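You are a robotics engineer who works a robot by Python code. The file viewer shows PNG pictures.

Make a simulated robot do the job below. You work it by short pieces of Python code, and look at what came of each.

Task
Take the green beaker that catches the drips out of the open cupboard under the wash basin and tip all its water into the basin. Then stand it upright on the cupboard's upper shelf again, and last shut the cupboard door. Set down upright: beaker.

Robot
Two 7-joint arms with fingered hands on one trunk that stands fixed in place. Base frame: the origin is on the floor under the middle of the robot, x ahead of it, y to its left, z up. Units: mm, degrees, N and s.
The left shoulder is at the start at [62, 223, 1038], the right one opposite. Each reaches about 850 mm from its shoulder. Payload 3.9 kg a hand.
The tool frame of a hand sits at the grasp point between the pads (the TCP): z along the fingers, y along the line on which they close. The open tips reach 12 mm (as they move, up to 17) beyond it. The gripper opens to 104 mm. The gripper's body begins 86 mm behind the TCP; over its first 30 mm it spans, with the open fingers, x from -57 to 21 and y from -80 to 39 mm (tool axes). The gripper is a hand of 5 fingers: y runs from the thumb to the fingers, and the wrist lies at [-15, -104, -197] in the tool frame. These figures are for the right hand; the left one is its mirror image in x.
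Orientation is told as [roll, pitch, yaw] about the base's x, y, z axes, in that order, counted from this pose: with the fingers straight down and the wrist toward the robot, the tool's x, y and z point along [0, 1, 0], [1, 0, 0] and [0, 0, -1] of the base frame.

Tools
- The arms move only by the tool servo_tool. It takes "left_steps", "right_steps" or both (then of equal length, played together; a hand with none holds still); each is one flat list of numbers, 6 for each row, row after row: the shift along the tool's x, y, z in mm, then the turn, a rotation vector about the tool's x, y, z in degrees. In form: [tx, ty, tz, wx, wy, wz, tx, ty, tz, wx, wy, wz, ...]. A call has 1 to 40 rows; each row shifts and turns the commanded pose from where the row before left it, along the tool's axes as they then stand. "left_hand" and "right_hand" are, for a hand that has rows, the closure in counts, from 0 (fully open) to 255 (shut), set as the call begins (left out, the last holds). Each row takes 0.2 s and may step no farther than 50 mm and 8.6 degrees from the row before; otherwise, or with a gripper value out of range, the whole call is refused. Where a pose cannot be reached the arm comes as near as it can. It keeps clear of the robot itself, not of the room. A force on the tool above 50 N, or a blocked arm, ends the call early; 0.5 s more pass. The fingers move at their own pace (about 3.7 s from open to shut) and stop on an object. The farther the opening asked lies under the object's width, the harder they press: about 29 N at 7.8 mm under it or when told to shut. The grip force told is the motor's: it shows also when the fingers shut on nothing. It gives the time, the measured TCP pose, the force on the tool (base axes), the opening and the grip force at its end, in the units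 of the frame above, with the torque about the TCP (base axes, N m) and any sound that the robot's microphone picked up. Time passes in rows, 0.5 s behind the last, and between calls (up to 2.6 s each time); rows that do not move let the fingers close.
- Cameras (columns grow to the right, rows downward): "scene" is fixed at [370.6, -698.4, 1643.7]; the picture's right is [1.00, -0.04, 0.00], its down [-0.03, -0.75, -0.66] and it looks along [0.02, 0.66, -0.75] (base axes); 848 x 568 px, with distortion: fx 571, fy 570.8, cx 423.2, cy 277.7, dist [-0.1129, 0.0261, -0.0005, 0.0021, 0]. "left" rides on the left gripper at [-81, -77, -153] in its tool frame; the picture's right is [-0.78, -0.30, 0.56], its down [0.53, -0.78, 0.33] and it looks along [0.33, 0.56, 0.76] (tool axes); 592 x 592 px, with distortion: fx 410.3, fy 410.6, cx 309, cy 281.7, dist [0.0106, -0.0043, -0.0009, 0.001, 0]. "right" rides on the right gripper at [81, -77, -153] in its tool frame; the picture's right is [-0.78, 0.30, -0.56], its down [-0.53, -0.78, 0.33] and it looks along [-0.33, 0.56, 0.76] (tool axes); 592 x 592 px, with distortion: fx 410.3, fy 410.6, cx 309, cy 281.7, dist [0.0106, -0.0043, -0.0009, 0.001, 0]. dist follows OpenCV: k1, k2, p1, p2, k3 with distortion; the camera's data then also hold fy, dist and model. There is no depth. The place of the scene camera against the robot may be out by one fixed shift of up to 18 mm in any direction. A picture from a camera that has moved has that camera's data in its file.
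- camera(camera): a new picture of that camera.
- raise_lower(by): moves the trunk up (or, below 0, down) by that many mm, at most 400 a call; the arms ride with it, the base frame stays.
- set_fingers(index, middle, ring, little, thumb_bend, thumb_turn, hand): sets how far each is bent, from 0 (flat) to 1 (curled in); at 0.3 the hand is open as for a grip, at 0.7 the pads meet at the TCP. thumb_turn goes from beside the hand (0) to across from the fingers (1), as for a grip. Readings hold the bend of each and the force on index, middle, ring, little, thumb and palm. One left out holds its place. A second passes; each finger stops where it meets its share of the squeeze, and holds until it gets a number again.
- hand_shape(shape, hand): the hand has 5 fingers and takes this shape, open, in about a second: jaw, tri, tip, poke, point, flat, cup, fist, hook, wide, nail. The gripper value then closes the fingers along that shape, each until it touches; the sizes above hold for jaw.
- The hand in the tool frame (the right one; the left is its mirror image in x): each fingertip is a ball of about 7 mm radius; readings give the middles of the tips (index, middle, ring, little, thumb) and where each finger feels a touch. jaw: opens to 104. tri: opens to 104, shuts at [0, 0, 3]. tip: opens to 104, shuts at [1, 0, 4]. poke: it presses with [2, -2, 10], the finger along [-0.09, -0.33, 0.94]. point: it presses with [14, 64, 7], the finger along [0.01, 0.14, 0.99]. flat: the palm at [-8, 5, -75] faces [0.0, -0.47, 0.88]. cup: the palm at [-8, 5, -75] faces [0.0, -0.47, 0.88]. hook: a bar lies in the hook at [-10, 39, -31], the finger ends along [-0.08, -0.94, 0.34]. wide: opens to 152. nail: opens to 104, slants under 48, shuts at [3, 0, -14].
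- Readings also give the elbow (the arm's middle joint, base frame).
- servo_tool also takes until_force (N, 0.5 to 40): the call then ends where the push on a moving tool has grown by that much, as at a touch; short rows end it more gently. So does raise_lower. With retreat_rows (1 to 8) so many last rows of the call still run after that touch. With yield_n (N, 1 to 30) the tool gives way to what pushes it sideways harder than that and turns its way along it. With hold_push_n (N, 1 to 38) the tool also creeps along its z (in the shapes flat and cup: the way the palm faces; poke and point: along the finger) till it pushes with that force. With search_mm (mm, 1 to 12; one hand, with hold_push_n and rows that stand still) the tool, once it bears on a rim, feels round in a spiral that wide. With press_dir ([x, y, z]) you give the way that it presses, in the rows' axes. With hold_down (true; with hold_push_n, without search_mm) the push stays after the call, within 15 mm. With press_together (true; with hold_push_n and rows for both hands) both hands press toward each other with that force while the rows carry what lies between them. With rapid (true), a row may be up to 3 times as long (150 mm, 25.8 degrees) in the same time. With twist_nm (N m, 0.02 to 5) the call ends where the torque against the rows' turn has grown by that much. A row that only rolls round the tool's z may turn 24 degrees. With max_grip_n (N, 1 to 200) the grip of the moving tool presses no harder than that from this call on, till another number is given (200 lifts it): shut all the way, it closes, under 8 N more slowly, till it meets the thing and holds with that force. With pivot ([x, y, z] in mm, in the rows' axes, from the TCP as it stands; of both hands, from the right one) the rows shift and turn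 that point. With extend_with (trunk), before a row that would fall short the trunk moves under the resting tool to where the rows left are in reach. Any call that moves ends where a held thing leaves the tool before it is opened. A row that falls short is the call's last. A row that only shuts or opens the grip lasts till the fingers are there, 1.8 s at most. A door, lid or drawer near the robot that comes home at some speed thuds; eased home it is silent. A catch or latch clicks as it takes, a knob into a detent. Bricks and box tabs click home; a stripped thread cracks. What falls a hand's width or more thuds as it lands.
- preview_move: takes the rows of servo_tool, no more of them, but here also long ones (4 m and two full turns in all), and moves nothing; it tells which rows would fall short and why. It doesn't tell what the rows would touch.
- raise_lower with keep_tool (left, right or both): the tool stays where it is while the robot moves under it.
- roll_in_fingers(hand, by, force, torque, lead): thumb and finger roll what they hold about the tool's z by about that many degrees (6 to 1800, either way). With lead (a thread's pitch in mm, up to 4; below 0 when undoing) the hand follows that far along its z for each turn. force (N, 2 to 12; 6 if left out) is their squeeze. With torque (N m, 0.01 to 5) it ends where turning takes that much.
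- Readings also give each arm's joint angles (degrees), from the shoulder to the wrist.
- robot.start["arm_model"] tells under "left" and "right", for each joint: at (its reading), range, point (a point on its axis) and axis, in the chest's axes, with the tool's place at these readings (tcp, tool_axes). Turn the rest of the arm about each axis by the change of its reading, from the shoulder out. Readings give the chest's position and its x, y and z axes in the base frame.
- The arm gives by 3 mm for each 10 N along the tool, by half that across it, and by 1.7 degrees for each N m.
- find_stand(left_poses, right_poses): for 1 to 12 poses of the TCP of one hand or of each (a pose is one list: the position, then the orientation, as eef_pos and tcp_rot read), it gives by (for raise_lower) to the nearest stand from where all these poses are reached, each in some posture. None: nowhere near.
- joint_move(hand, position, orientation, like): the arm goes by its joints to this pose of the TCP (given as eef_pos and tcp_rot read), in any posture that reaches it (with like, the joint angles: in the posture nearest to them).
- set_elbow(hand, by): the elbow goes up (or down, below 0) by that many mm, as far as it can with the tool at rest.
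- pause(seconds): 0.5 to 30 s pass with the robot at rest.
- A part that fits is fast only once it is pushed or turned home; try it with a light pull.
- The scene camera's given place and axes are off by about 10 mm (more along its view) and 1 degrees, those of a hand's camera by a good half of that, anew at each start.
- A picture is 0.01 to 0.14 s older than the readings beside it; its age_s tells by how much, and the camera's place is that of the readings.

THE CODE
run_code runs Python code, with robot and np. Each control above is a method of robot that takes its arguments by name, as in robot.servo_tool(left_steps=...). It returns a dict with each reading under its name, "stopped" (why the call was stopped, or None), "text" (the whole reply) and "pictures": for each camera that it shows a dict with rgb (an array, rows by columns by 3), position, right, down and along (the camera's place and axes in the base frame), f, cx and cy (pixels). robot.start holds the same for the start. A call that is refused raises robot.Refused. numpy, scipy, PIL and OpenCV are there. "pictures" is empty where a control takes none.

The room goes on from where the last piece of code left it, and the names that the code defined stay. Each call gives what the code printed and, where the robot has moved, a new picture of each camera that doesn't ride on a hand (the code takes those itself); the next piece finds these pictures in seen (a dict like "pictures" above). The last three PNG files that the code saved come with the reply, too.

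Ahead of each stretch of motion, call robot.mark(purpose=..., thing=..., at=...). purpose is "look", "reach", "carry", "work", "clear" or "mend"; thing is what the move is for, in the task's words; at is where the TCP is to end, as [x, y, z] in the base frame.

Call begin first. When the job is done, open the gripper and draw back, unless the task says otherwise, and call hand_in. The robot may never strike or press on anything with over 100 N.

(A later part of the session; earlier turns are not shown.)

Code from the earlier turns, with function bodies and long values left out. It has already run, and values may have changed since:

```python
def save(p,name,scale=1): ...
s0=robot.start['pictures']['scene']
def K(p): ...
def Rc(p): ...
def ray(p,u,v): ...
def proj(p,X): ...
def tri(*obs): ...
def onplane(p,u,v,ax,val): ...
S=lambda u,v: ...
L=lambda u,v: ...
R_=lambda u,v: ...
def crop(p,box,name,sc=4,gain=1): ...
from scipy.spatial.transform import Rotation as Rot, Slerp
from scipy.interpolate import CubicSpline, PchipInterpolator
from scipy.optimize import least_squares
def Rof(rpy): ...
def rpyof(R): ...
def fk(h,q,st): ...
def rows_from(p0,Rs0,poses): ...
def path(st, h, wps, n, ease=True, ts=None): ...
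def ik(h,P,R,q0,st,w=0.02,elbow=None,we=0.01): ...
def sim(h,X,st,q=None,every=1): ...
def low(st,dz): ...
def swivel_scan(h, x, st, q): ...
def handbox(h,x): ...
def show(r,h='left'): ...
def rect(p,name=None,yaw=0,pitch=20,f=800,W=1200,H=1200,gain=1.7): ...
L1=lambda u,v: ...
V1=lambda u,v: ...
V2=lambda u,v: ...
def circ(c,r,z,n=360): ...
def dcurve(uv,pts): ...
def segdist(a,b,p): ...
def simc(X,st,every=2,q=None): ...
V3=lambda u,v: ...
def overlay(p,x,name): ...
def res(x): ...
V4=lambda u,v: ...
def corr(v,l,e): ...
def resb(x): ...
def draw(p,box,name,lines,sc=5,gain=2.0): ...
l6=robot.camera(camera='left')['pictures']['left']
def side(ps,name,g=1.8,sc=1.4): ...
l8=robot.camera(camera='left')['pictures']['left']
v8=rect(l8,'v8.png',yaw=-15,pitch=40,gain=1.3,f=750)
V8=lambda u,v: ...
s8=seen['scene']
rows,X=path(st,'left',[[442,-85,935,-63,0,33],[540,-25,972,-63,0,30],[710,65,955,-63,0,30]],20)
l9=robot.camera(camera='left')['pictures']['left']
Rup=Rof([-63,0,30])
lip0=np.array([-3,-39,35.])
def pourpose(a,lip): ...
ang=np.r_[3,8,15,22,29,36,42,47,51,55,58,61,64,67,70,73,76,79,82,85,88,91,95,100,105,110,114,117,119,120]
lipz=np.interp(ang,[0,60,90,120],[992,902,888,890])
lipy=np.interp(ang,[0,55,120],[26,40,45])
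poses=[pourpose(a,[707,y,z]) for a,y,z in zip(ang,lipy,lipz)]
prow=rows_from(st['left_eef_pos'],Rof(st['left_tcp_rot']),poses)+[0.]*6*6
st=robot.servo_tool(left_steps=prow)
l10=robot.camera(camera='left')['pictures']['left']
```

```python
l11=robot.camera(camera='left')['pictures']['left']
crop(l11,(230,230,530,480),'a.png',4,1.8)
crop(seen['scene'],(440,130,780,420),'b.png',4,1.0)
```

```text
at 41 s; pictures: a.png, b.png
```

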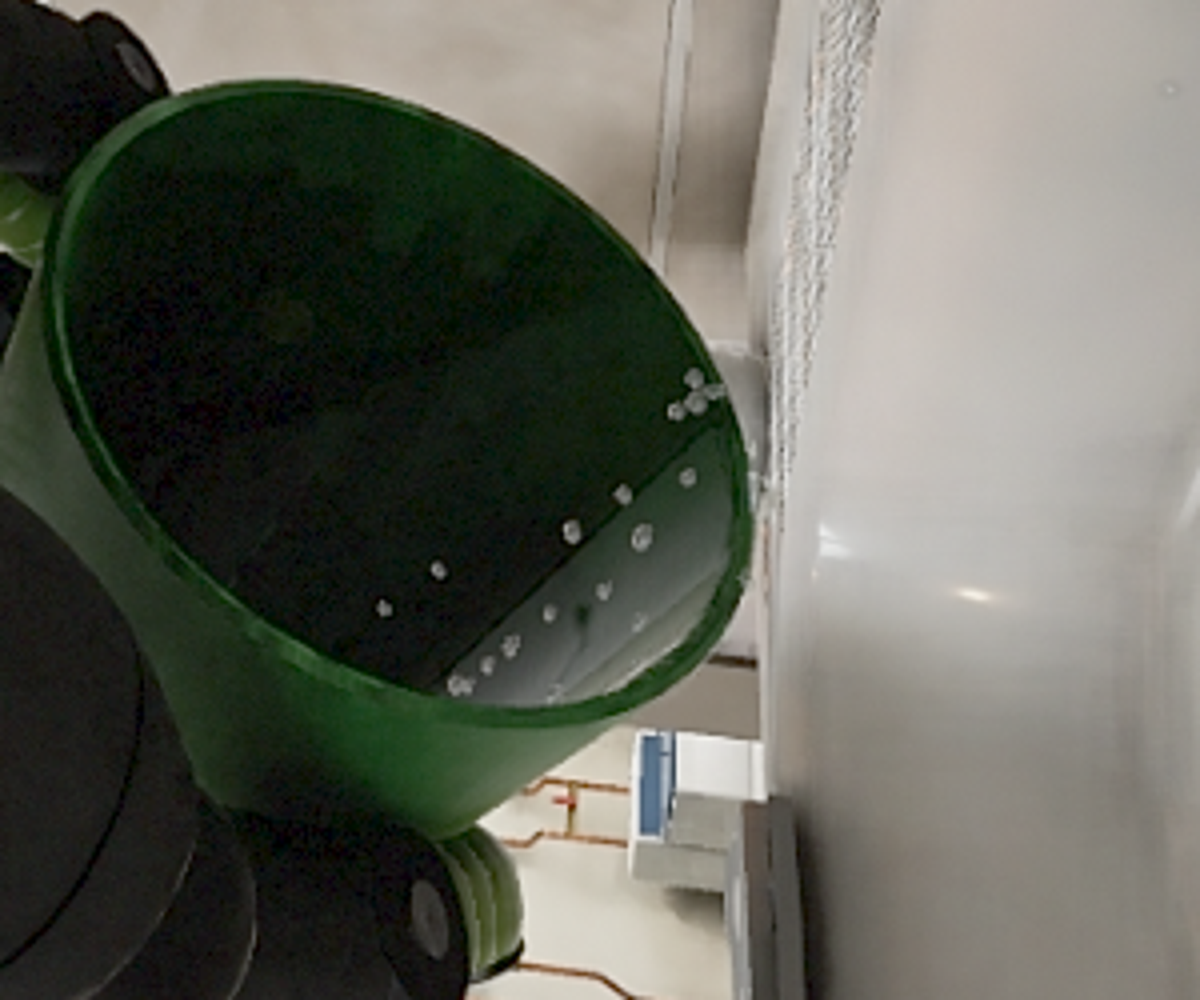

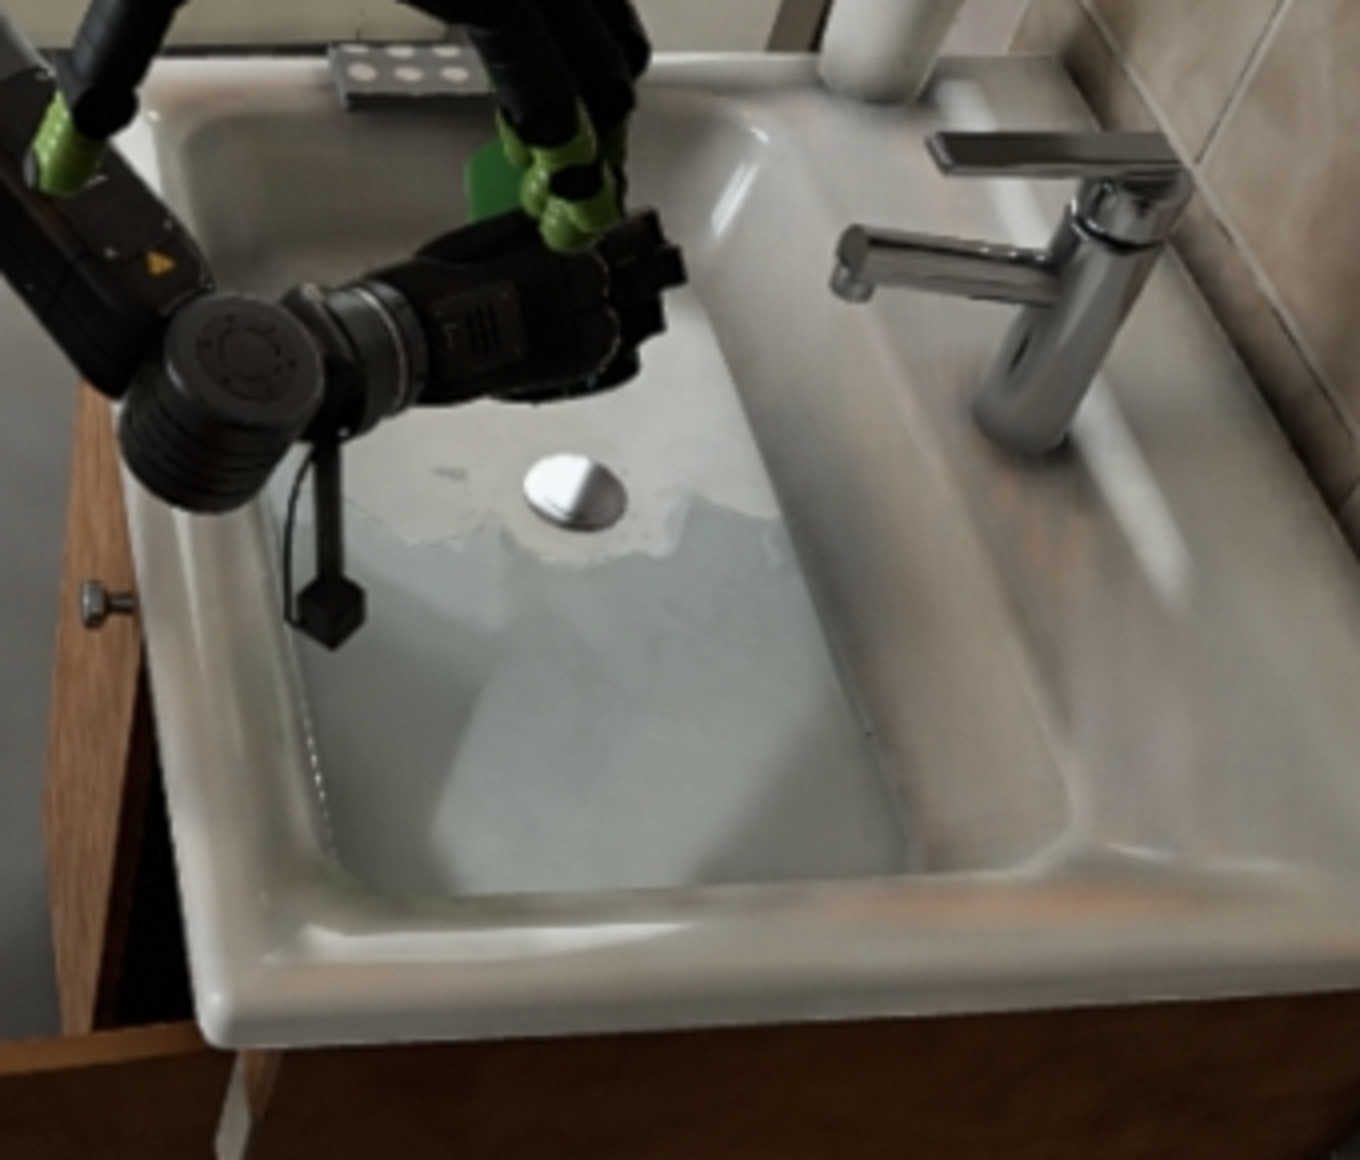

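```python
n=32;u=np.arange(1,n+1)
A=PchipInterpolator([0,2,9,16,19,32],[120,111,57,7,0,0])(u)
Yw=PchipInterpolator([0,16,32],[30,30,38])(u)
Pp=PchipInterpolator([0,8,14,19,25,29,32],np.array([st['left_eef_pos'],[700,58,955],[630,20,970],[535,-30,972],[442,-85,937],[436,-100,872],[435,-104,835]]),axis=0)(u)
poses=[(P,Rot.from_euler('x',a,degrees=True).as_matrix()@Rof([-63,0,y])) for P,a,y in zip(Pp,A,Yw)]
rows=rows_from(st['left_eef_pos'],Rof(st['left_tcp_rot']),poses)
r=np.array(rows).reshape(-1,6);print(np.linalg.norm(r[:,:3],axis=1).max(),np.linalg.norm(r[:,3:],axis=1).max());print(Pp[18:27])
pv=robot.preview_move(left_steps=rows)['text'];print(pv)
if pv.startswith('every row'):
    robot.mark(purpose='carry',thing='green beaker',at=[435,-104,835])
    st=robot.servo_tool(left_steps=rows);show(st)
    l12=robot.camera(camera='left')['pictures']['left'];s12=robot.camera(camera='scene')['pictures']['scene'];sthi=st
    v12=rect(l12,'v12.png',yaw=-15,pitch=40,gain=1.5,f=750);crop(s12,(370,230,500,370),'b.png',6,1.6)
    if st['stopped'] is None and np.linalg.norm(np.array(st['left_eef_pos'])-[435,-104,835])<10:
        robot.mark(purpose='carry',thing='green beaker',at=[435,-104,575])
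        st=robot.raise_lower(by=-260);show(st);show(st,'right')
```

```text
23.108311524351016 8.475526294508164
[[535.  -30.  972. ]
 [516.6 -40.  970.6]
 [496.8 -50.5 966.9]
 [477.6 -60.8 961.1]
 [460.8 -70.4 954. ]
 [448.3 -78.7 945.7]
 [442.  -85.  937. ]
 [439.7 -89.9 924.5]
 [438.  -94.1 907. ]]
every row is in reach
left fingertips at the last pose, as now bent (base frame): [[465.0, -88.0, 837.0], [461.0, -81.0, 822.0], [454.0, -73.0, 809.0], [440.0, -61.0, 800.0], [404.0, -132.0, 832.0]]
stopped None t 48.5
  eef_pos [435.5, -103.3, 833.6]
  tcp_rot [-62.7, -0.1, 37.8]
  force [-0.1, 0.3, -0.6]
  torque [0.03, 0.02, 0.0]
  gripper_width 58.3
  grip_force 15.8
  finger forces [8.8, 5.3, 2.8, 0.1, 16.4, 0.0]
  joint angles [30.0, 11.5, -74.1, 108.7, -33.7, -75.2, 141.4]
  elbow [179.7, 268.8, 857.5]
  chest [-11.2, -1.9, 1147.5] [0.9981, 0.0001, -0.0623] [-262.0, 129.0]
stopped None t 52.3
  eef_pos [433.8, -103.9, 574.3]
  tcp_rot [-62.9, -0.1, 37.8]
  force [0.9, 0.5, 0.6]
  torque [-0.01, -0.03, 0.02]
  gripper_width 58.3
  grip_force 15.9
  finger forces [8.9, 5.4, 2.8, 0.0, 16.6, 0.1]
  joint angles [39.5, 6.6, -77.6, 127.7, -50.5, -87.3, 126.2]
  elbow [201.8, 240.1, 506.6]
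  chest [118.9, -1.0, 847.5] [0.8611, 0.0007, -0.5084] [-2.0, 389.0]
stopped None t 52.3
  eef_pos [487.9, -278.0, 1037.6]
  tcp_rot [0.2, -0.2, 0.0]
  force [-0.2, -0.5, -0.7]
  torque [-0.01, -0.01, 0.02]
  gripper_width 103.6
  grip_force 0.0
  finger forces [0.0, 0.0, 0.1, 0.1, 0.0, 0.0]
  joint angles [170.0, 50.3, -73.6, 90.5, -81.1, 115.6, -136.5]
  elbow [288.4, -459.7, 1003.6]
  chest [118.9, -1.0, 847.5] [0.8611, 0.0007, -0.5084] [-2.0, 389.0]
at 52 s; pictures: scene, v12.png, b.png
```

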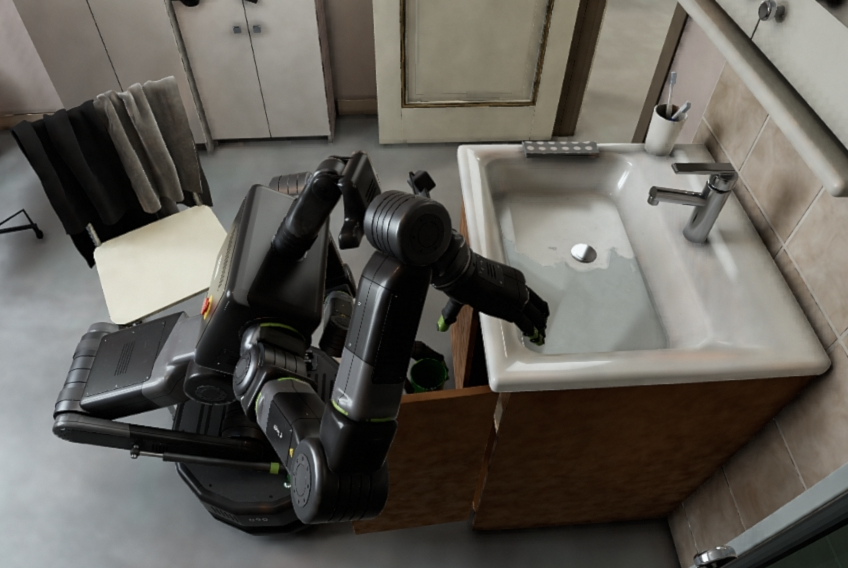

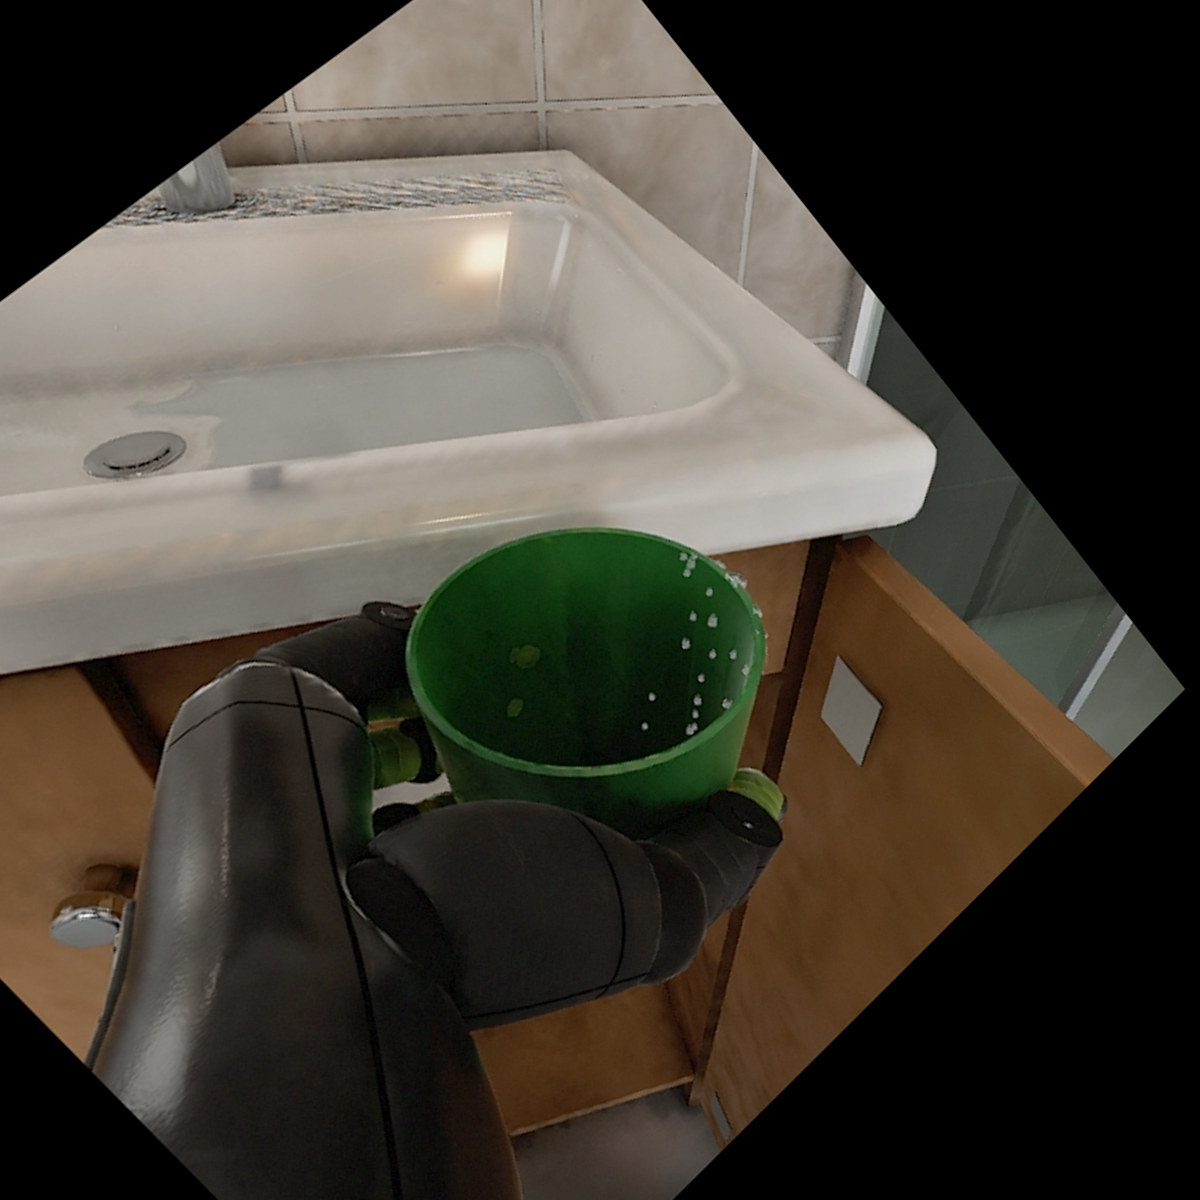

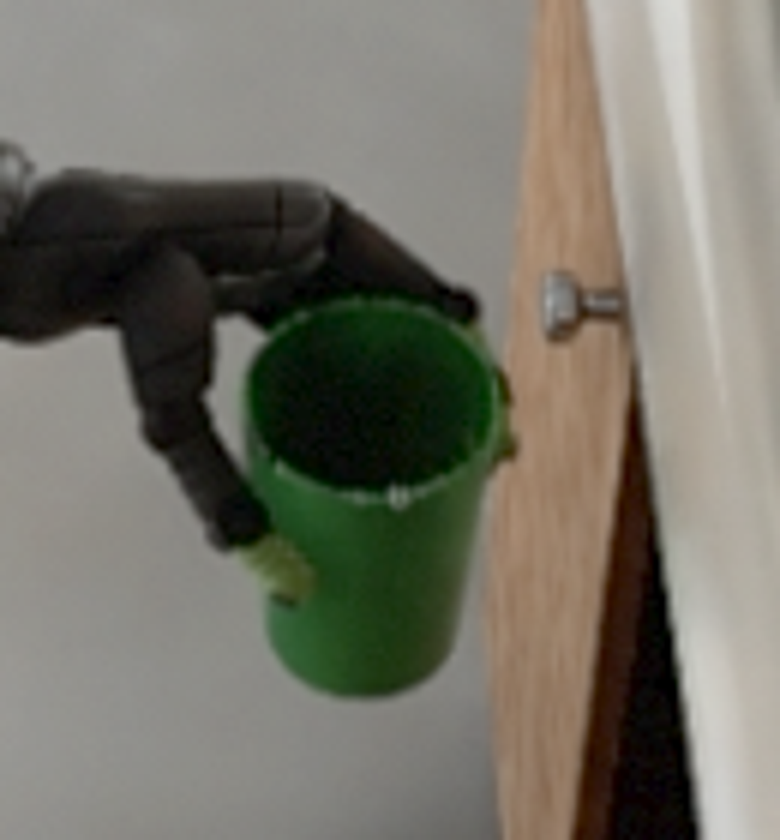

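```python
rows,X=path(st,'left',[[560,-115,520,-63,0,47],[700,-150,494,-63,0,47],[759,-184,471,-63,0,37]],22)
pv=robot.preview_move(left_steps=rows)['text'];print(pv)
assert pv.startswith('every row')
robot.mark(purpose='carry',thing="green beaker, to the cupboard's upper shelf",at=[759,-184,460])
st=robot.servo_tool(left_steps=rows);show(st)
p,Q,pts=fk('left',st['left_joint angles'],st);print('door',segdist(pts[4][:2],pts[5][:2],np.array([532,52.])))
assert st['stopped'] is None
d=Rof([-63,0,37]).T@np.array([0,0,-1.8])
st=robot.servo_tool(left_steps=[float(v) for v in list(d)+[0,0,0]]*9,until_force=2.5);print(st['text'])
l13=robot.camera(camera='left')['pictures']['left'];side([l6,l13],'a.png',g=2)
```

```text
max step 22.0 2.2
every row is in reach
left fingertips at the last pose, as now bent (base frame): [[791.0, -167.0, 474.0], [787.0, -160.0, 459.0], [779.0, -152.0, 445.0], [766.0, -140.0, 437.0], [729.0, -210.0, 469.0]]
stopped None t 57.2
  eef_pos [761.5, -181.5, 470.8]
  tcp_rot [-63.0, -0.1, 37.2]
  force [0.1, 0.4, -0.4]
  torque [-0.02, 0.01, -0.04]
  gripper_width 58.3
  grip_force 15.7
  finger forces [9.1, 5.2, 2.6, 0.1, 16.3, 0.0]
  joint angles [81.6, -10.7, -79.5, 46.9, -23.7, -44.7, 161.2]
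  elbow [401.2, 143.6, 631.3]
  chest [120.5, -2.1, 846.9] [0.8605, 0.001, -0.5095] [-2.0, 389.0]
door 48.71108418107133
time_s: 59.4
left_eef_pos: [760.8, -182.7, 460.2]
left_tcp_rot: [-63.0, -0.1, 37.2]
left_force: [-0.4, -0.7, 1.2]
left_torque: [0.0, 0.0, -0.03]
left_gripper_width: 58.3
left_grip_force: 15.9
left_shape: jaw
left_bend: [0.5, 0.49, 0.51, 0.54, 0.46, 0.99]
left_finger forces: [8.9, 5.4, 2.8, 0.1, 16.4, 0.0]
left_fingertips: [[-6.6, 33.4, 4.9], [11.0, 33.8, 4.6], [28.3, 32.8, -0.7], [43.0, 29.7, -12.2], [-0.6, -42.5, 3.3]]
left_touch: [[-6.0, 28.1, 3.5], [10.8, 28.8, 3.1], [27.6, 28.0, 0.9], -, [-1.0, -38.0, -3.2]]
left_joint angles: [80.9, -11.8, -79.5, 44.1, -25.6, -43.2, 162.8]
left_elbow: [399.4, 139.4, 632.2]
right_eef_pos: [488.6, -276.4, 1035.6]
right_tcp_rot: [0.1, 0.0, -0.1]
right_force: [0.2, -0.2, -0.3]
right_torque: [0.04, 0.0, -0.02]
right_gripper_width: 103.6
right_grip_force: 0.1
right_shape: jaw
right_bend: [0.3, 0.3, 0.3, 0.3, 0.3, 0.97]
right_finger forces: [0.0, 0.0, 0.0, 0.0, 0.0, 0.1]
right_fingertips: [[6.2, 58.3, 2.7], [-11.4, 58.6, 4.1], [-28.5, 59.3, -0.3], [-43.2, 57.1, -18.9], [0.0, -58.9, 2.0]]
right_joint angles: [169.9, 50.4, -73.5, 90.8, -81.0, 115.5, -136.3]
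right_elbow: [290.1, -463.2, 1000.9]
left joints allow a turn about the tool's z of: [30.0, -80.0]
trunk travel left (down, up): [-2.0, 389.0]
chest position: [120.3, -2.2, 846.9]
chest axes: [[0.8606, 0.0011, -0.5093], [0.0, 1.0, 0.0021], [0.5093, -0.0018, 0.8606]]
stopped in row 8 (left hand): the force on the tool changed by as much as was asked; the commanded pose now lies on the row's line, as far along as the tool got
at 59 s; pictures: scene, a.png
```

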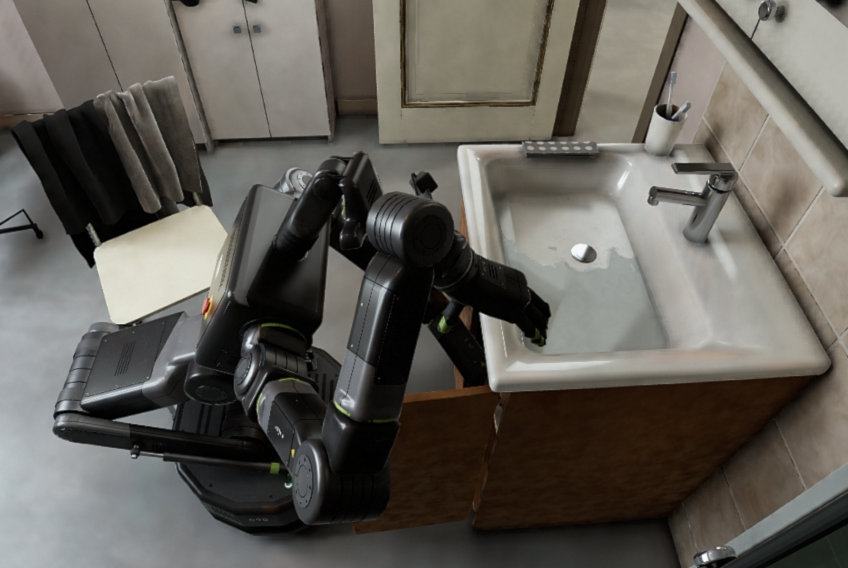

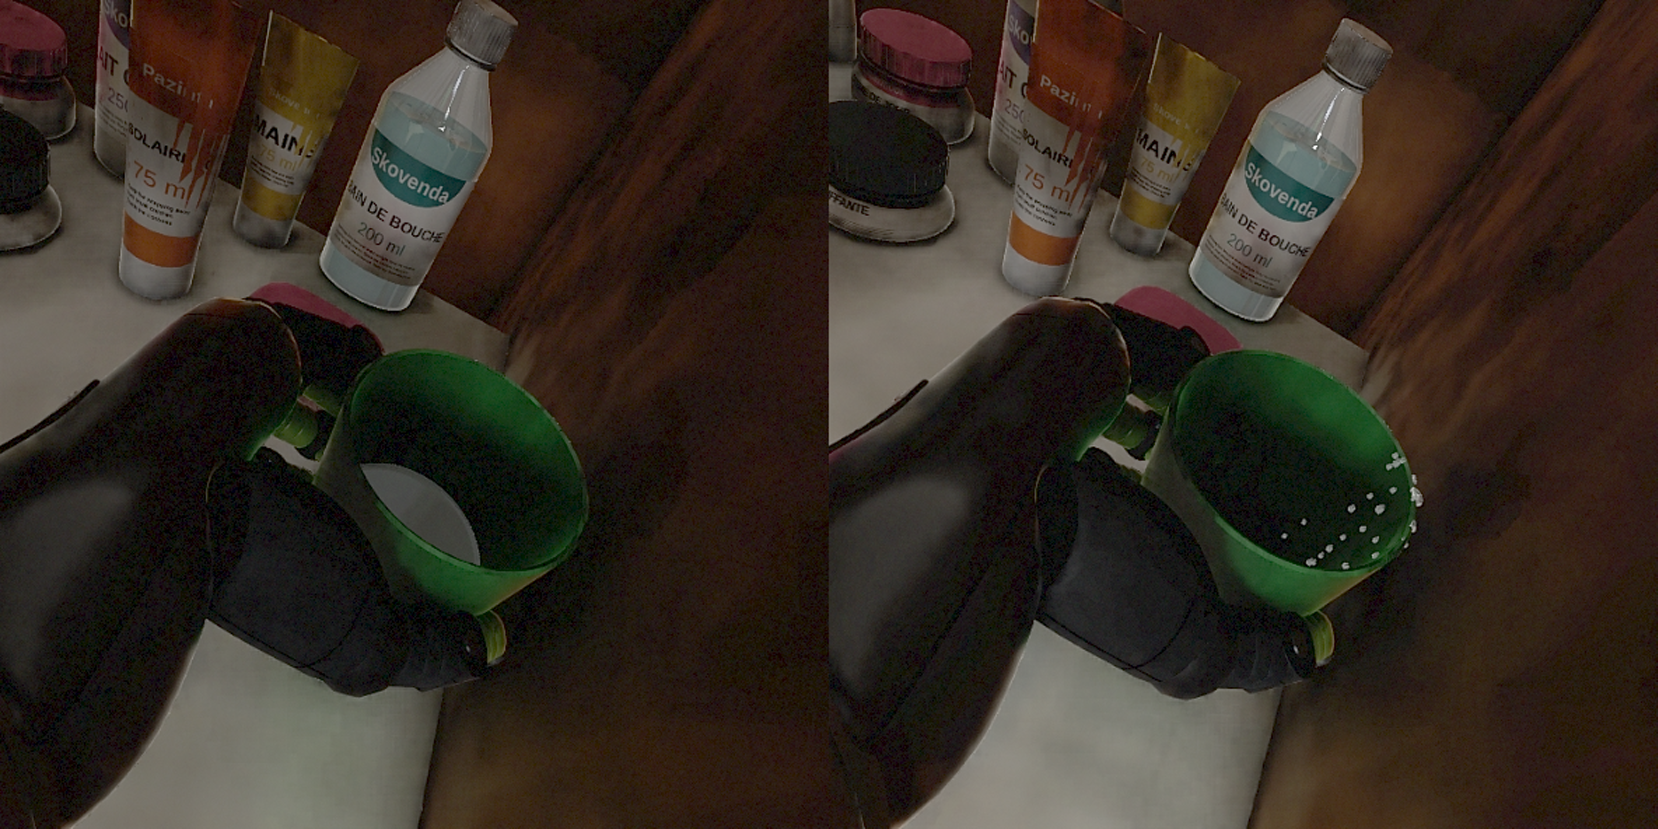

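```python
robot.mark(purpose='clear',thing='green beaker',at=[425,-90,560])
st=robot.servo_tool(left_steps=[0.]*6,left_hand=0);show(st)
if st['left_gripper_width']>97:
    rows,X=path(st,'left',[[740,-161,473,-63,0,42],[700,-135,490,-63,0,48],[560,-105,520,-65,0,48],[425,-90,560,-68,0,42]],22)
    for x in X[:8]:
        T=x[:3]+np.array(st['left_fingertips'])@Rof(x[3:]).T
        print((np.linalg.norm(T[:,:2]-[758,-185],axis=1)-35-7).round())
    st=robot.servo_tool(left_steps=rows);show(st)
l14=robot.camera(camera='left')['pictures']['left'];v14=rect(l14,'v14.png',yaw=-10,pitch=30,gain=1.9)
```

```text
stopped None t 61.5
  eef_pos [760.9, -182.6, 460.2]
  tcp_rot [-63.0, -0.1, 37.2]
  force [0.1, 0.2, -0.2]
  torque [0.0, 0.04, 0.01]
  gripper_width 101.8
  grip_force 0.2
  finger forces [0.1, 0.0, 0.0, 0.0, 0.1, 0.1]
  joint angles [80.9, -11.8, -79.5, 44.1, -25.6, -43.2, 162.9]
  elbow [399.4, 139.4, 632.2]
  chest [120.4, -2.2, 846.9] [0.8605, 0.0011, -0.5094] [-2.0, 389.0]
max step 23.1 2.5
[20. 21. 24. 32. 15.]
[21. 23. 27. 38. 17.]
[23. 26. 32. 45. 21.]
[28. 32. 39. 55. 28.]
[37. 42. 50. 67. 38.]
[46. 52. 61. 81. 51.]
[56. 62. 72. 93. 68.]
[ 68.  75.  85. 107.  88.]
stopped None t 67.0
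  eef_pos [424.4, -89.6, 561.1]
  tcp_rot [-68.1, 0.0, 42.1]
  force [0.1, 0.0, -0.8]
  torque [0.02, -0.02, -0.01]
  gripper_width 101.8
  grip_force 0.1
  finger forces [0.1, 0.1, 0.1, 0.1, 0.0, 0.0]
  joint angles [47.7, 10.8, -89.5, 125.4, -54.5, -95.4, 143.5]
  elbow [246.1, 265.6, 519.6]
  chest [119.6, -0.8, 848.7] [0.8613, 0.0007, -0.5081] [-2.0, 389.0]
at 67 s; pictures: scene, v14.png
```

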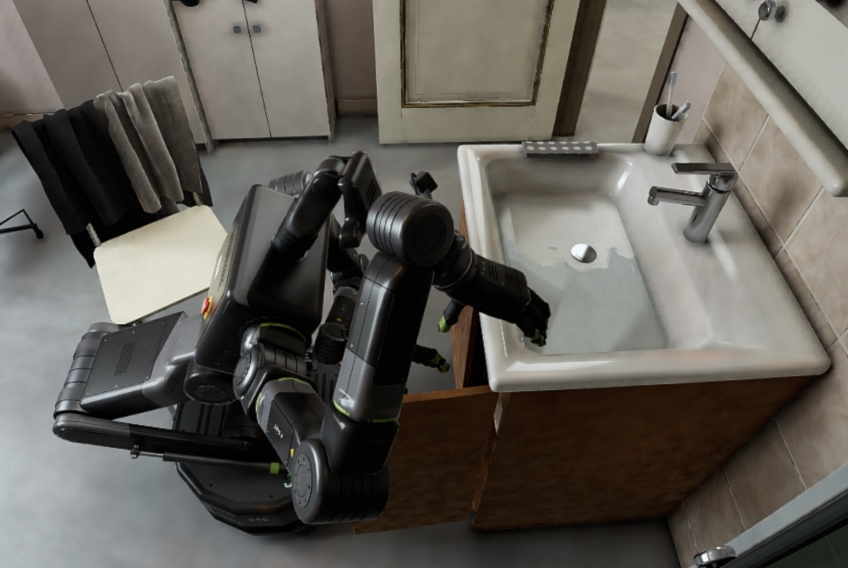

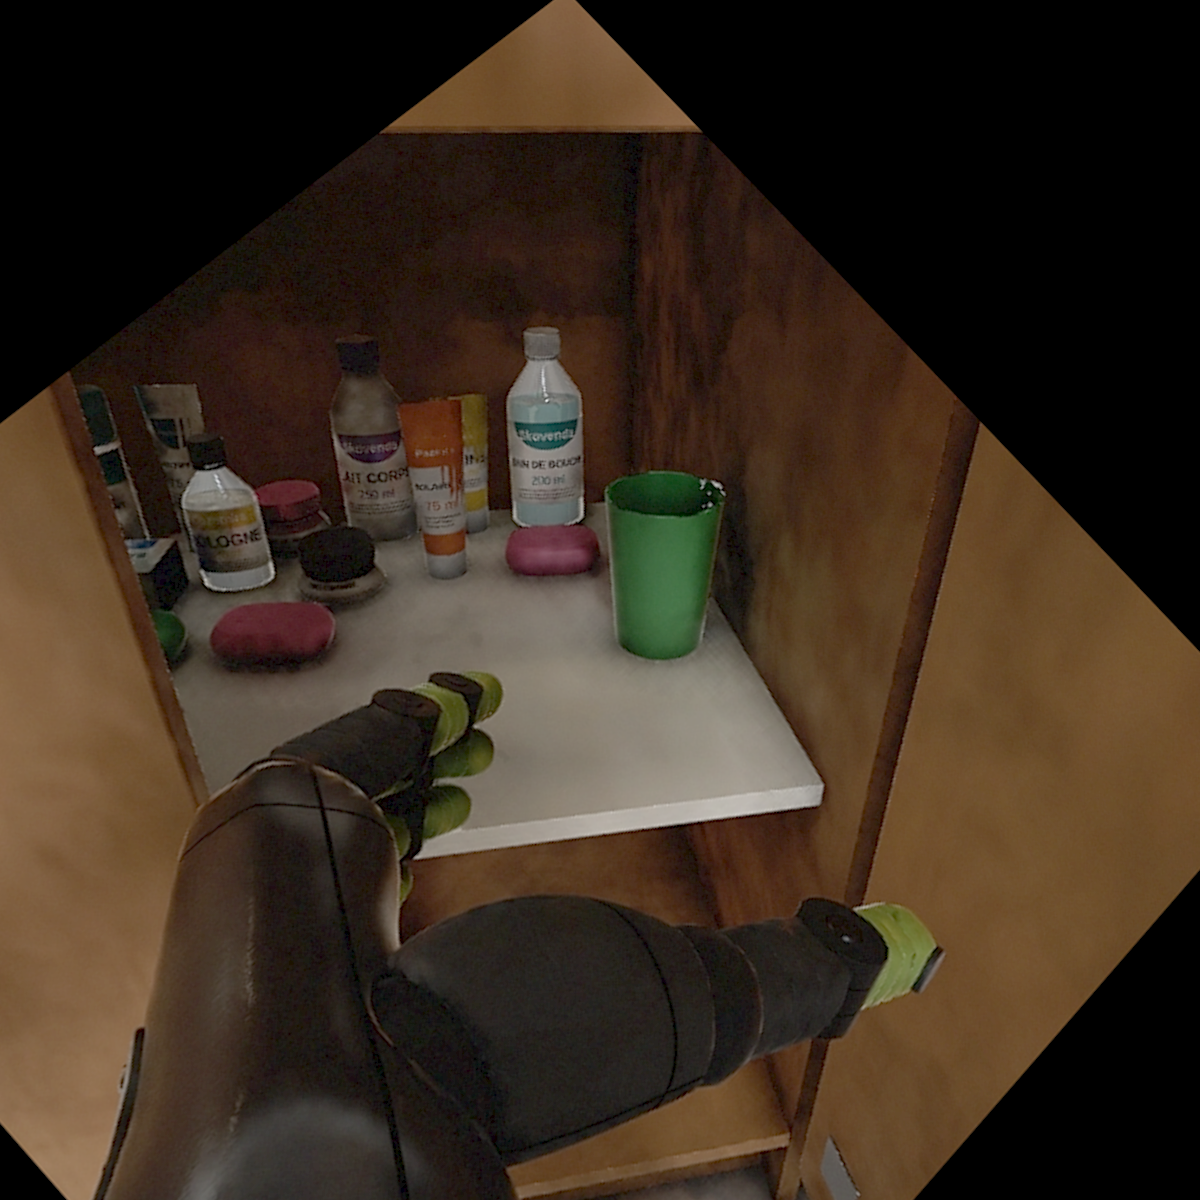

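```python
cp=[([511,96,676],(922,562)),([767,92,757],(1169,506)),([520,-255,812],(987,782)),([836,53,963],(1305,385)),([429.5,-276.5,1197.4],(898,479)),([503.1,133.7,1181.5],(949,126)),([404,-132,832],(836.6,653.4))]
def rs(e):
    c=corr(s0,s0,e);return np.r_[(proj(c,[a for a,b in cp])-np.array([b for a,b in cp])/2).ravel()/1.5,e[:3]/12,e[3:]/1.0]
ss=least_squares(rs,np.zeros(6));print(ss.x,ss.fun[:14]*1.5)
sc=corr(s8,s8,ss.x)
for nm,uv in (('free inner',(319,404)),('free outer',(320,411)),('near hinge inner',(487,386)),('near hinge outer',(492,392.5))): print(nm,onplane(sc,*uv,2,797))
print('knob',onplane(sc,350,454,2,676),onplane(sc,347,438,2,676),'floor corner',onplane(sc,473,531,2,0))
print('r0 outer',onplane(*R_(175,585),2,797),onplane(*R_(22,886),2,797),'inner',onplane(*R_(158,576),2,797),onplane(*R_(0,868),2,797))
print('v8 outer',onplane(*V8(870,535),2,797),onplane(*V8(1114,757),2,797),'inner',onplane(*V8(842,539),2,797),onplane(*V8(1087,781),2,797))
print('left door top corner',tri(V1(180,362),V8(80,668)),'left door edge (scene)',onplane(sc,320+903/6,230+590/6,1,54))
crop(s8,(300,360,540,545),'a.png',5,1.6)
```

```text
[ 6.2  4.6 -5.9 -1.2  0.8  0.3] [ 1.7  0.1  0.2  1.2 -0.4  0.9 -1.9  0.4  0.2  0.2 -0.3 -1.9  0.8 -0.4]
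free inner [ 233.  -257.1  797. ]
free outer [ 235.4 -270.   797. ]
near hinge inner [ 513.7 -235.2  797. ]
near hinge outer [ 520.7 -247.9  797. ]
knob [ 273.7 -294.6  676. ] [ 267.5 -263.8  676. ] floor corner [ 550.  -251.5    0. ]
r0 outer [ 516.5 -249.2  797. ] [ 316.3 -264.8  797. ] inner [ 517.  -234.3  797. ] [ 321.7 -247.4  797. ]
v8 outer [ 531.1 -247.9  797. ] [ 409.6 -257.9  797. ] inner [ 531.5 -235.3  797. ] [ 404.4 -243.7  797. ]
left door top corner (array([531.5,  50.1, 796.2]), [0.3, 0.3]) left door edge (scene) [532.8  54.  553. ]
at 67 s; pictures: a.png
```

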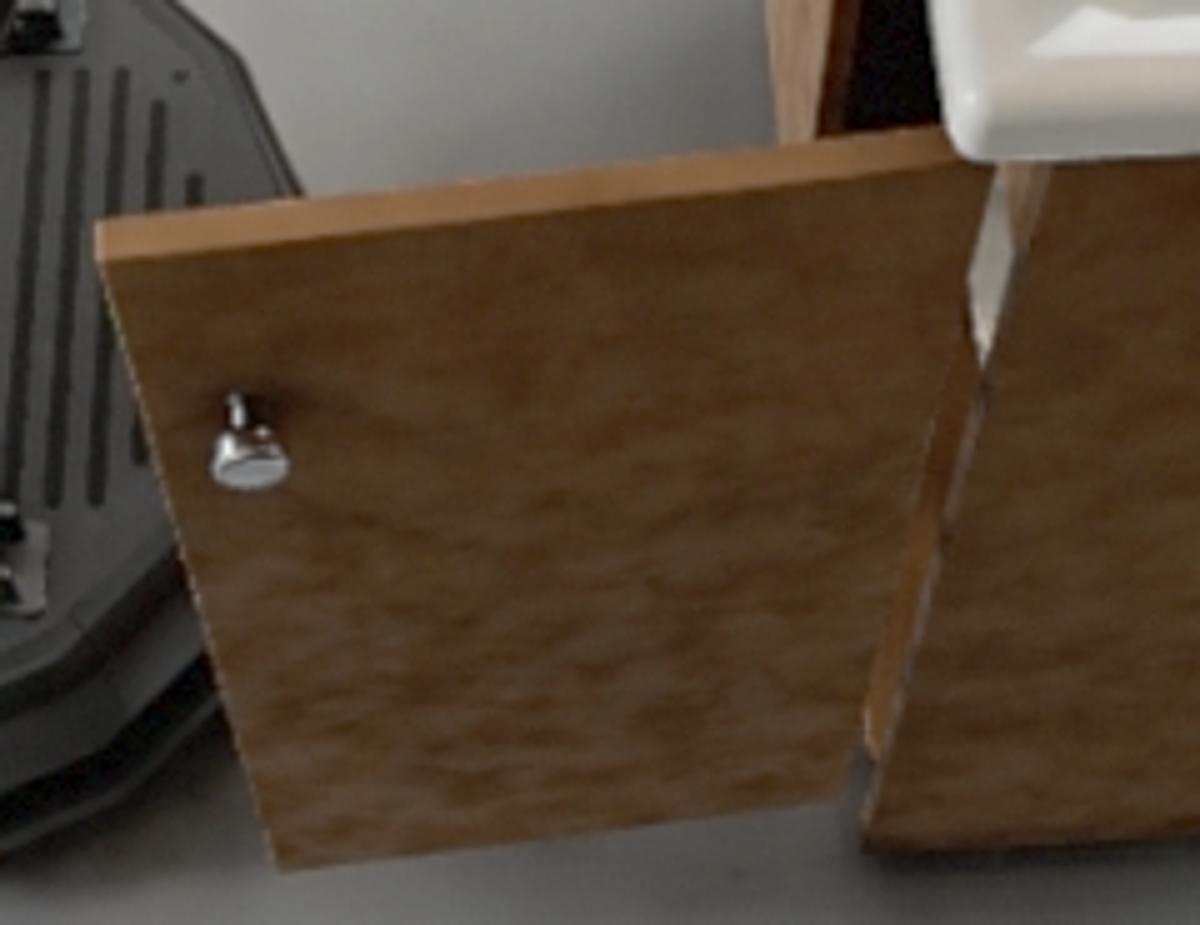

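```python
H=np.array([533,-248.]);tipT=np.array([-10,106,-19.])
def doorpose(th,yaw,pitch,gap=0,r=210,z=752):
    t=np.radians(th);n=np.array([np.cos(t),np.sin(t),0])
    tip=np.r_[H+r*np.array([-np.sin(t),np.cos(t)]),z]-n*(7+gap)
    return list(tip-Rof([0,pitch,yaw])@tipT)+[0,pitch,yaw]
for y0,y1,pt in ((65,15,12),(65,15,0),(80,10,20)):
    print('---',y0,y1,pt)
    a=doorpose(94.5,y0,pt,30)
    rows,X=path(sthi,'right',[[370,-400,1020,0,pt*.6,y0*.6],a],22)
    XX=list(X[3::3])+[doorpose(th,np.interp(th,[0,94.5],[y1,y0]),pt) for th in (94.5,80,65,50,35,20,10,0)]
    sim('right',XX,sthi)
```

```text
--- 65 15 12
max step 35.6 4.2
1 [ 461. -320. 1237.    0.    2.   10.] q [ 117.   58.  -65.   92.  -91.  102. -154.] e0 elb [ 198. -491. 1228.] wr [ 367. -351. 1438.]
2 [ 429. -362. 1163.    0.    4.   21.] q [ 108.   72.  -66.  101.  -84.   94. -169.] e0 elb [ 140. -530. 1184.] wr [ 349. -409. 1367.]
3 [ 391. -395. 1072.    0.    6.   33.] q [  53.   72.  -13.  115.  -90.  100. -172.] e46 elb [ 119. -535. 1093.] wr [ 317. -412. 1286.]
4 [ 352. -400.  973.    0.    8.   44.] q [ -10.  147.  -29.  115. -164.  -33.  -97.] e2 elb [ 107. -411. 1403.] wr [ 307. -465. 1182.]
5 [ 316. -399.  879.    0.   10.   54.] q [ -20.  138.  -28.  118. -164.  -24. -114.] e0 elb [ 138. -450. 1355.] wr [ 288. -464. 1092.]
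6 [ 289. -397.  804.    0.   11.   61.] q [ -33.  130.  -24.  117. -164.  -16. -127.] e0 elb [ 160. -481. 1299.] wr [ 271. -460. 1017.]
7 [ 272. -395.  755.    0.   12.   65.] q [ -43.  125.  -18.  115. -164.  -12. -134.] e0 elb [ 171. -497. 1257.] wr [ 260. -457.  970.]
8 [ 270. -365.  755.    0.   12.   65.] q [ -45.  125.  -14.  119. -163.   -7. -133.] e0 elb [ 177. -495. 1254.] wr [ 257. -427.  970.]
9 [ 258. -304.  755.    0.   12.   57.] q [ -50.  122.   -4.  129. -160.   10. -128.] e0 elb [ 176. -503. 1231.] wr [ 238. -363.  970.]
10 [ 262. -241.  755.    0.   12.   49.] q [ -64.  123.   15.  135. -161.   27. -116.] e0 elb [ 203. -496. 1197.] wr [ 234. -297.  970.]
11 [ 280. -182.  755.    0.   12.   41.] q [ -66.  143.   20.  135. -164.   34.  -86.] e12 elb [ 281. -417. 1220.] wr [ 253. -234.  981.]
12 [ 312. -131.  755.    0.   12.   34.] q [ -66.  147.   26.  132. -157.   36.  -80.] e32 elb [ 294. -395. 1226.] wr [ 275. -204.  992.]
13 [353. -91. 755.   0.  12.  26.] q [ -66.  147.   33.  128. -144.   36.  -83.] e60 elb [ 295. -393. 1228.] wr [ 307. -185. 1008.]
14 [385. -70. 755.   0.  12.  20.] q [ -66.  147.   37.  124. -138.   36.  -84.] e78 elb [ 295. -393. 1229.] wr [ 328. -179. 1017.]
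15 [419. -56. 755.   0.  12.  15.] q [ -66.  147.   39.  120. -133.   36.  -85.] e94 elb [ 295. -392. 1229.] wr [ 350. -176. 1024.]
--- 65 15 0
max step 36.8 4.2
1 [ 459. -321. 1236.    0.    0.   10.] q [ 116.   59.  -65.   94.  -91.  100. -154.] e0 elb [ 192. -496. 1224.] wr [ 359. -355. 1433.]
2 [ 426. -364. 1159.    0.    0.   22.] q [ 108.   75.  -66.  104.  -83.   89. -170.] e0 elb [ 121. -537. 1177.] wr [ 334. -417. 1356.]
3 [ 387. -396. 1064.    0.    0.   34.] q [  38.   74.    0.  119.  -90.   93. -172.] e56 elb [  94. -539. 1084.] wr [ 297. -415. 1271.]
4 [ 348. -400.  961.    0.    0.   45.] q [ -66.   86.   74.  133.  -99.   62. -172.] e102 elb [  23. -552. 1138.] wr [ 270. -378. 1160.]
5 [ 314. -399.  863.    0.    0.   55.] q [ -66.   87.   45.  134. -122.   42. -172.] e121 elb [  30. -552. 1131.] wr [ 250. -366. 1039.]
6 [ 288. -396.  784.    0.    0.   61.] q [ -38.  125.  -26.  111. -141.  -29. -155.] e0 elb [ 160. -497. 1270.] wr [ 251. -495.  981.]
7 [ 273. -393.  733.    0.    0.   65.] q [ -50.  119.  -17.  107. -144.  -27. -159.] e0 elb [ 163. -512. 1222.] wr [ 242. -494.  930.]
8 [ 270. -363.  733.    0.    0.   65.] q [ -50.  118.  -14.  112. -143.  -20. -161.] e0 elb [ 159. -515. 1218.] wr [ 240. -464.  930.]
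9 [ 259. -302.  733.    0.    0.   57.] q [ -53.  105.   -1.  123. -143.    1. -160.] e0 elb [ 107. -541. 1175.] wr [ 216. -398.  930.]
10 [ 263. -240.  733.    0.    0.   49.] q [ -66.  104.   16.  132. -164.   16. -131.] e23 elb [ 114. -540. 1157.] wr [ 212. -344.  948.]
11 [ 282. -181.  733.    0.    0.   41.] q [ -66.  123.   22.  134. -164.   27. -105.] e60 elb [ 204. -496. 1192.] wr [ 247. -283.  981.]
12 [ 313. -130.  733.    0.    0.   34.] q [ -66.  147.   26.  132. -164.   38.  -75.] e66 elb [ 294. -395. 1226.] wr [ 274. -205.  992.]
13 [355. -90. 733.   0.   0.  26.] q [ -66.  147.   29.  130. -164.   38.  -68.] e79 elb [ 295. -395. 1227.] wr [ 291. -198.  997.]
14 [387. -70. 733.   0.   0.  20.] q [ -66.  147.   30.  127. -164.   38.  -64.] e94 elb [ 295. -394. 1227.] wr [ 306. -196.  998.]
15 [421. -56. 733.   0.   0.  15.] q [ -66.  147.   33.  124. -158.   37.  -65.] e109 elb [ 295. -394. 1228.] wr [ 327. -191. 1005.]
--- 80 10 20
max step 34.4 5.1
1 [ 460. -317. 1240.    0.    3.   11.] q [ 117.   57.  -65.   91.  -90.  103. -156.] e0 elb [ 202. -488. 1231.] wr [ 370. -351. 1443.]
2 [ 428. -358. 1170.    0.    6.   24.] q [ 109.   69.  -65.   98.  -82.   97. -172.] e0 elb [ 152. -524. 1189.] wr [ 358. -406. 1377.]
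3 [ 392. -391. 1081.    0.   10.   39.] q [  61.   65.  -15.  113.  -90.  111. -172.] e61 elb [ 158. -519. 1084.] wr [ 327. -397. 1303.]
4 [ 358. -401.  985.    0.   13.   53.] q [ 155.   78. -147.  130.  -92.   68. -172.] e115 elb [  78. -543. 1205.] wr [ 303. -341. 1190.]
5 [ 330. -403.  893.    0.   16.   65.] q [ 132.   73. -147.  133. -110.   57. -172.] e130 elb [ 118. -535. 1197.] wr [ 292. -313. 1087.]
6 [ 310. -404.  818.    0.   19.   75.] q [ 114.   70. -147.  131. -128.   48. -172.] e128 elb [ 145. -529. 1171.] wr [ 274. -313. 1002.]
7 [ 298. -404.  770.    0.   20.   80.] q [ 102.   69. -147.  126. -139.   42. -172.] e122 elb [ 155. -526. 1148.] wr [ 259. -324.  948.]
8 [ 296. -374.  770.    0.   20.   80.] q [ 104.   67. -147.  128. -135.   42. -172.] e104 elb [ 167. -520. 1155.] wr [ 261. -308.  960.]
9 [ 278. -314.  770.    0.   20.   69.] q [ 108.   68. -147.  131. -125.   41. -172.] e44 elb [ 160. -523. 1164.] wr [ 263. -304.  982.]
10 [ 275. -250.  770.    0.   20.   58.] q [ 107.   65. -142.  132. -121.   40. -162.] e0 elb [ 178. -515. 1164.] wr [ 272. -284.  992.]
11 [ 288. -189.  770.    0.   20.   47.] q [  98.   53. -132.  132. -130.   48. -135.] e0 elb [ 234. -478. 1147.] wr [ 278. -222.  992.]
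12 [ 315. -134.  770.    0.   20.   36.] q [  93.   42. -124.  127. -129.   55. -117.] e0 elb [ 280. -432. 1133.] wr [ 299. -164.  992.]
13 [354. -89. 770.   0.  20.  25.] q [  91.   33. -119.  118. -125.   59. -107.] e0 elb [ 311. -387. 1124.] wr [ 333. -115.  992.]
14 [385. -65. 770.   0.  20.  17.] q [  90.   28. -116.  111. -121.   61. -103.] e0 elb [ 324. -360. 1120.] wr [361. -88. 992.]
15 [420. -47. 770.   0.  20.  10.] q [  89.   23. -114.  102. -118.   62. -100.] e0 elb [ 333. -337. 1116.] wr [392. -67. 992.]
at 67 s; pictures: none, as the robot has not moved
```

```python
tipsS=np.array([[6,7,4],[-11,7,4],[-27,8,0],[-42,10,-12],[0,-8,3.]])
def doorpose(th,yaw,gap=0,r=210,z=752,roll=58):
    t=np.radians(th);n=np.array([np.cos(t),np.sin(t),0]);R=Rof([roll,0,yaw])
    lead=(tipsS@R.T@n).max()+7
    return list(np.r_[H+r*np.array([-np.sin(t),np.cos(t)]),z]-n*(lead+gap))+[roll,0,yaw]
yawof=lambda th:float(np.interp(th,[0,94.5],[-72,-10]))
a=doorpose(94.5,-10,30)
rows,X=path(sthi,'right',[[440,-345,1040,25,0,-4],[360,-345,840,50,0,-8],a],22)
XX=list(X[1::2])+[doorpose(th,yawof(th)) for th in (94.5,80,65,50,35,20,10,0)]
sim('right',XX,sthi);
```

```text
max step 35.8 4.4
1 [ 486. -289. 1270.    3.    0.   -0.] q [ 120.   50.  -67.   87.  -96.  104. -143.] e0 elb [ 225. -462. 1254.] wr [ 381. -312. 1466.]
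2 [ 481. -304. 1229.    6.    0.   -1.] q [ 115.   57.  -66.   93.  -94.   99. -141.] e0 elb [ 204. -488. 1224.] wr [ 376. -338. 1424.]
3 [ 472. -322. 1177.   11.    0.   -2.] q [ 108.   66.  -66.  101.  -92.   90. -139.] e0 elb [ 168. -516. 1191.] wr [ 366. -371. 1368.]
4 [ 459. -337. 1117.   17.    0.   -3.] q [ 101.   77.  -69.  108.  -89.   77. -139.] e0 elb [ 118. -539. 1164.] wr [ 351. -404. 1302.]
5 [ 443. -345. 1051.   24.    0.   -4.] q [  93.   87.  -74.  114.  -86.   61. -140.] e0 elb [  64. -550. 1150.] wr [ 333. -431. 1226.]
6 [ 422. -345.  984.   32.    0.   -5.] q [  86.   94.  -84.  117.  -82.   42. -144.] e0 elb [  21. -552. 1148.] wr [ 307. -452. 1144.]
7 [ 394. -345.  919.   40.    0.   -6.] q [  83.   99.  -97.  118.  -68.   24. -161.] e0 elb [  -4. -551. 1148.] wr [ 275. -472. 1060.]
8 [ 368. -345.  861.   48.    0.   -8.] q [ 129.  109. -147.  115.  -66.   26. -172.] e6 elb [ -42. -538. 1076.] wr [ 242. -482.  988.]
9 [ 350. -340.  813.   53.    0.   -9.] q [ 118.  108. -147.  118.  -65.   16. -172.] e39 elb [ -47. -540. 1093.] wr [ 215. -465.  959.]
10 [ 336. -321.  776.   56.    0.   -9.] q [  91.   86. -147.  107. -124.  -29. -107.] e0 elb [  57. -550. 1127.] wr [ 205. -473.  874.]
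11 [ 327. -306.  752.   58.    0.  -10.] q [  82.   80. -146.  104. -112.  -37. -117.] e0 elb [  89. -545. 1116.] wr [ 194. -460.  844.]
12 [ 325. -276.  752.   58.    0.  -10.] q [  79.   78. -144.  109. -103.  -36. -126.] e0 elb [ 100. -542. 1110.] wr [ 191. -431.  844.]
13 [ 324. -224.  752.   58.    0.  -20.] q [  73.   71. -143.  118.  -72.  -48. -154.] e0 elb [ 134. -529. 1089.] wr [ 167. -354.  844.]
14 [ 337. -171.  752.   58.    0.  -29.] q [  66.   58. -137.  124.  -52.  -66. -167.] e0 elb [ 184. -495. 1048.] wr [ 160. -273.  844.]
15 [ 363. -123.  752.   58.    0.  -39.] q [  62.   45. -129.  123.  -36.  -83. -172.] e0 elb [ 227. -443. 1006.] wr [ 172. -193.  844.]
16 [401. -84. 752.  58.   0. -49.] q [  61.   32. -122.  117.  -23.  -94. -172.] e0 elb [ 262. -383.  981.] wr [ 200. -120.  844.]
17 [447. -56. 752.  58.   0. -59.] q [  60.   22. -115.  107.  -13.  -99. -172.] e0 elb [ 280. -331.  967.] wr [243. -57. 844.]
18 [482. -44. 752.  58.   0. -65.] q [  60.   17. -110.   98.   -7. -100. -172.] e0 elb [ 288. -300.  963.] wr [279. -22. 844.]
19 [518. -38. 752.  58.   0. -72.] q [  60.   12. -107.   88.   -3. -100. -172.] e0 elb [ 295. -271.  962.] wr [319.   7. 844.]
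at 67 s; pictures: none, as the robot has not moved
```

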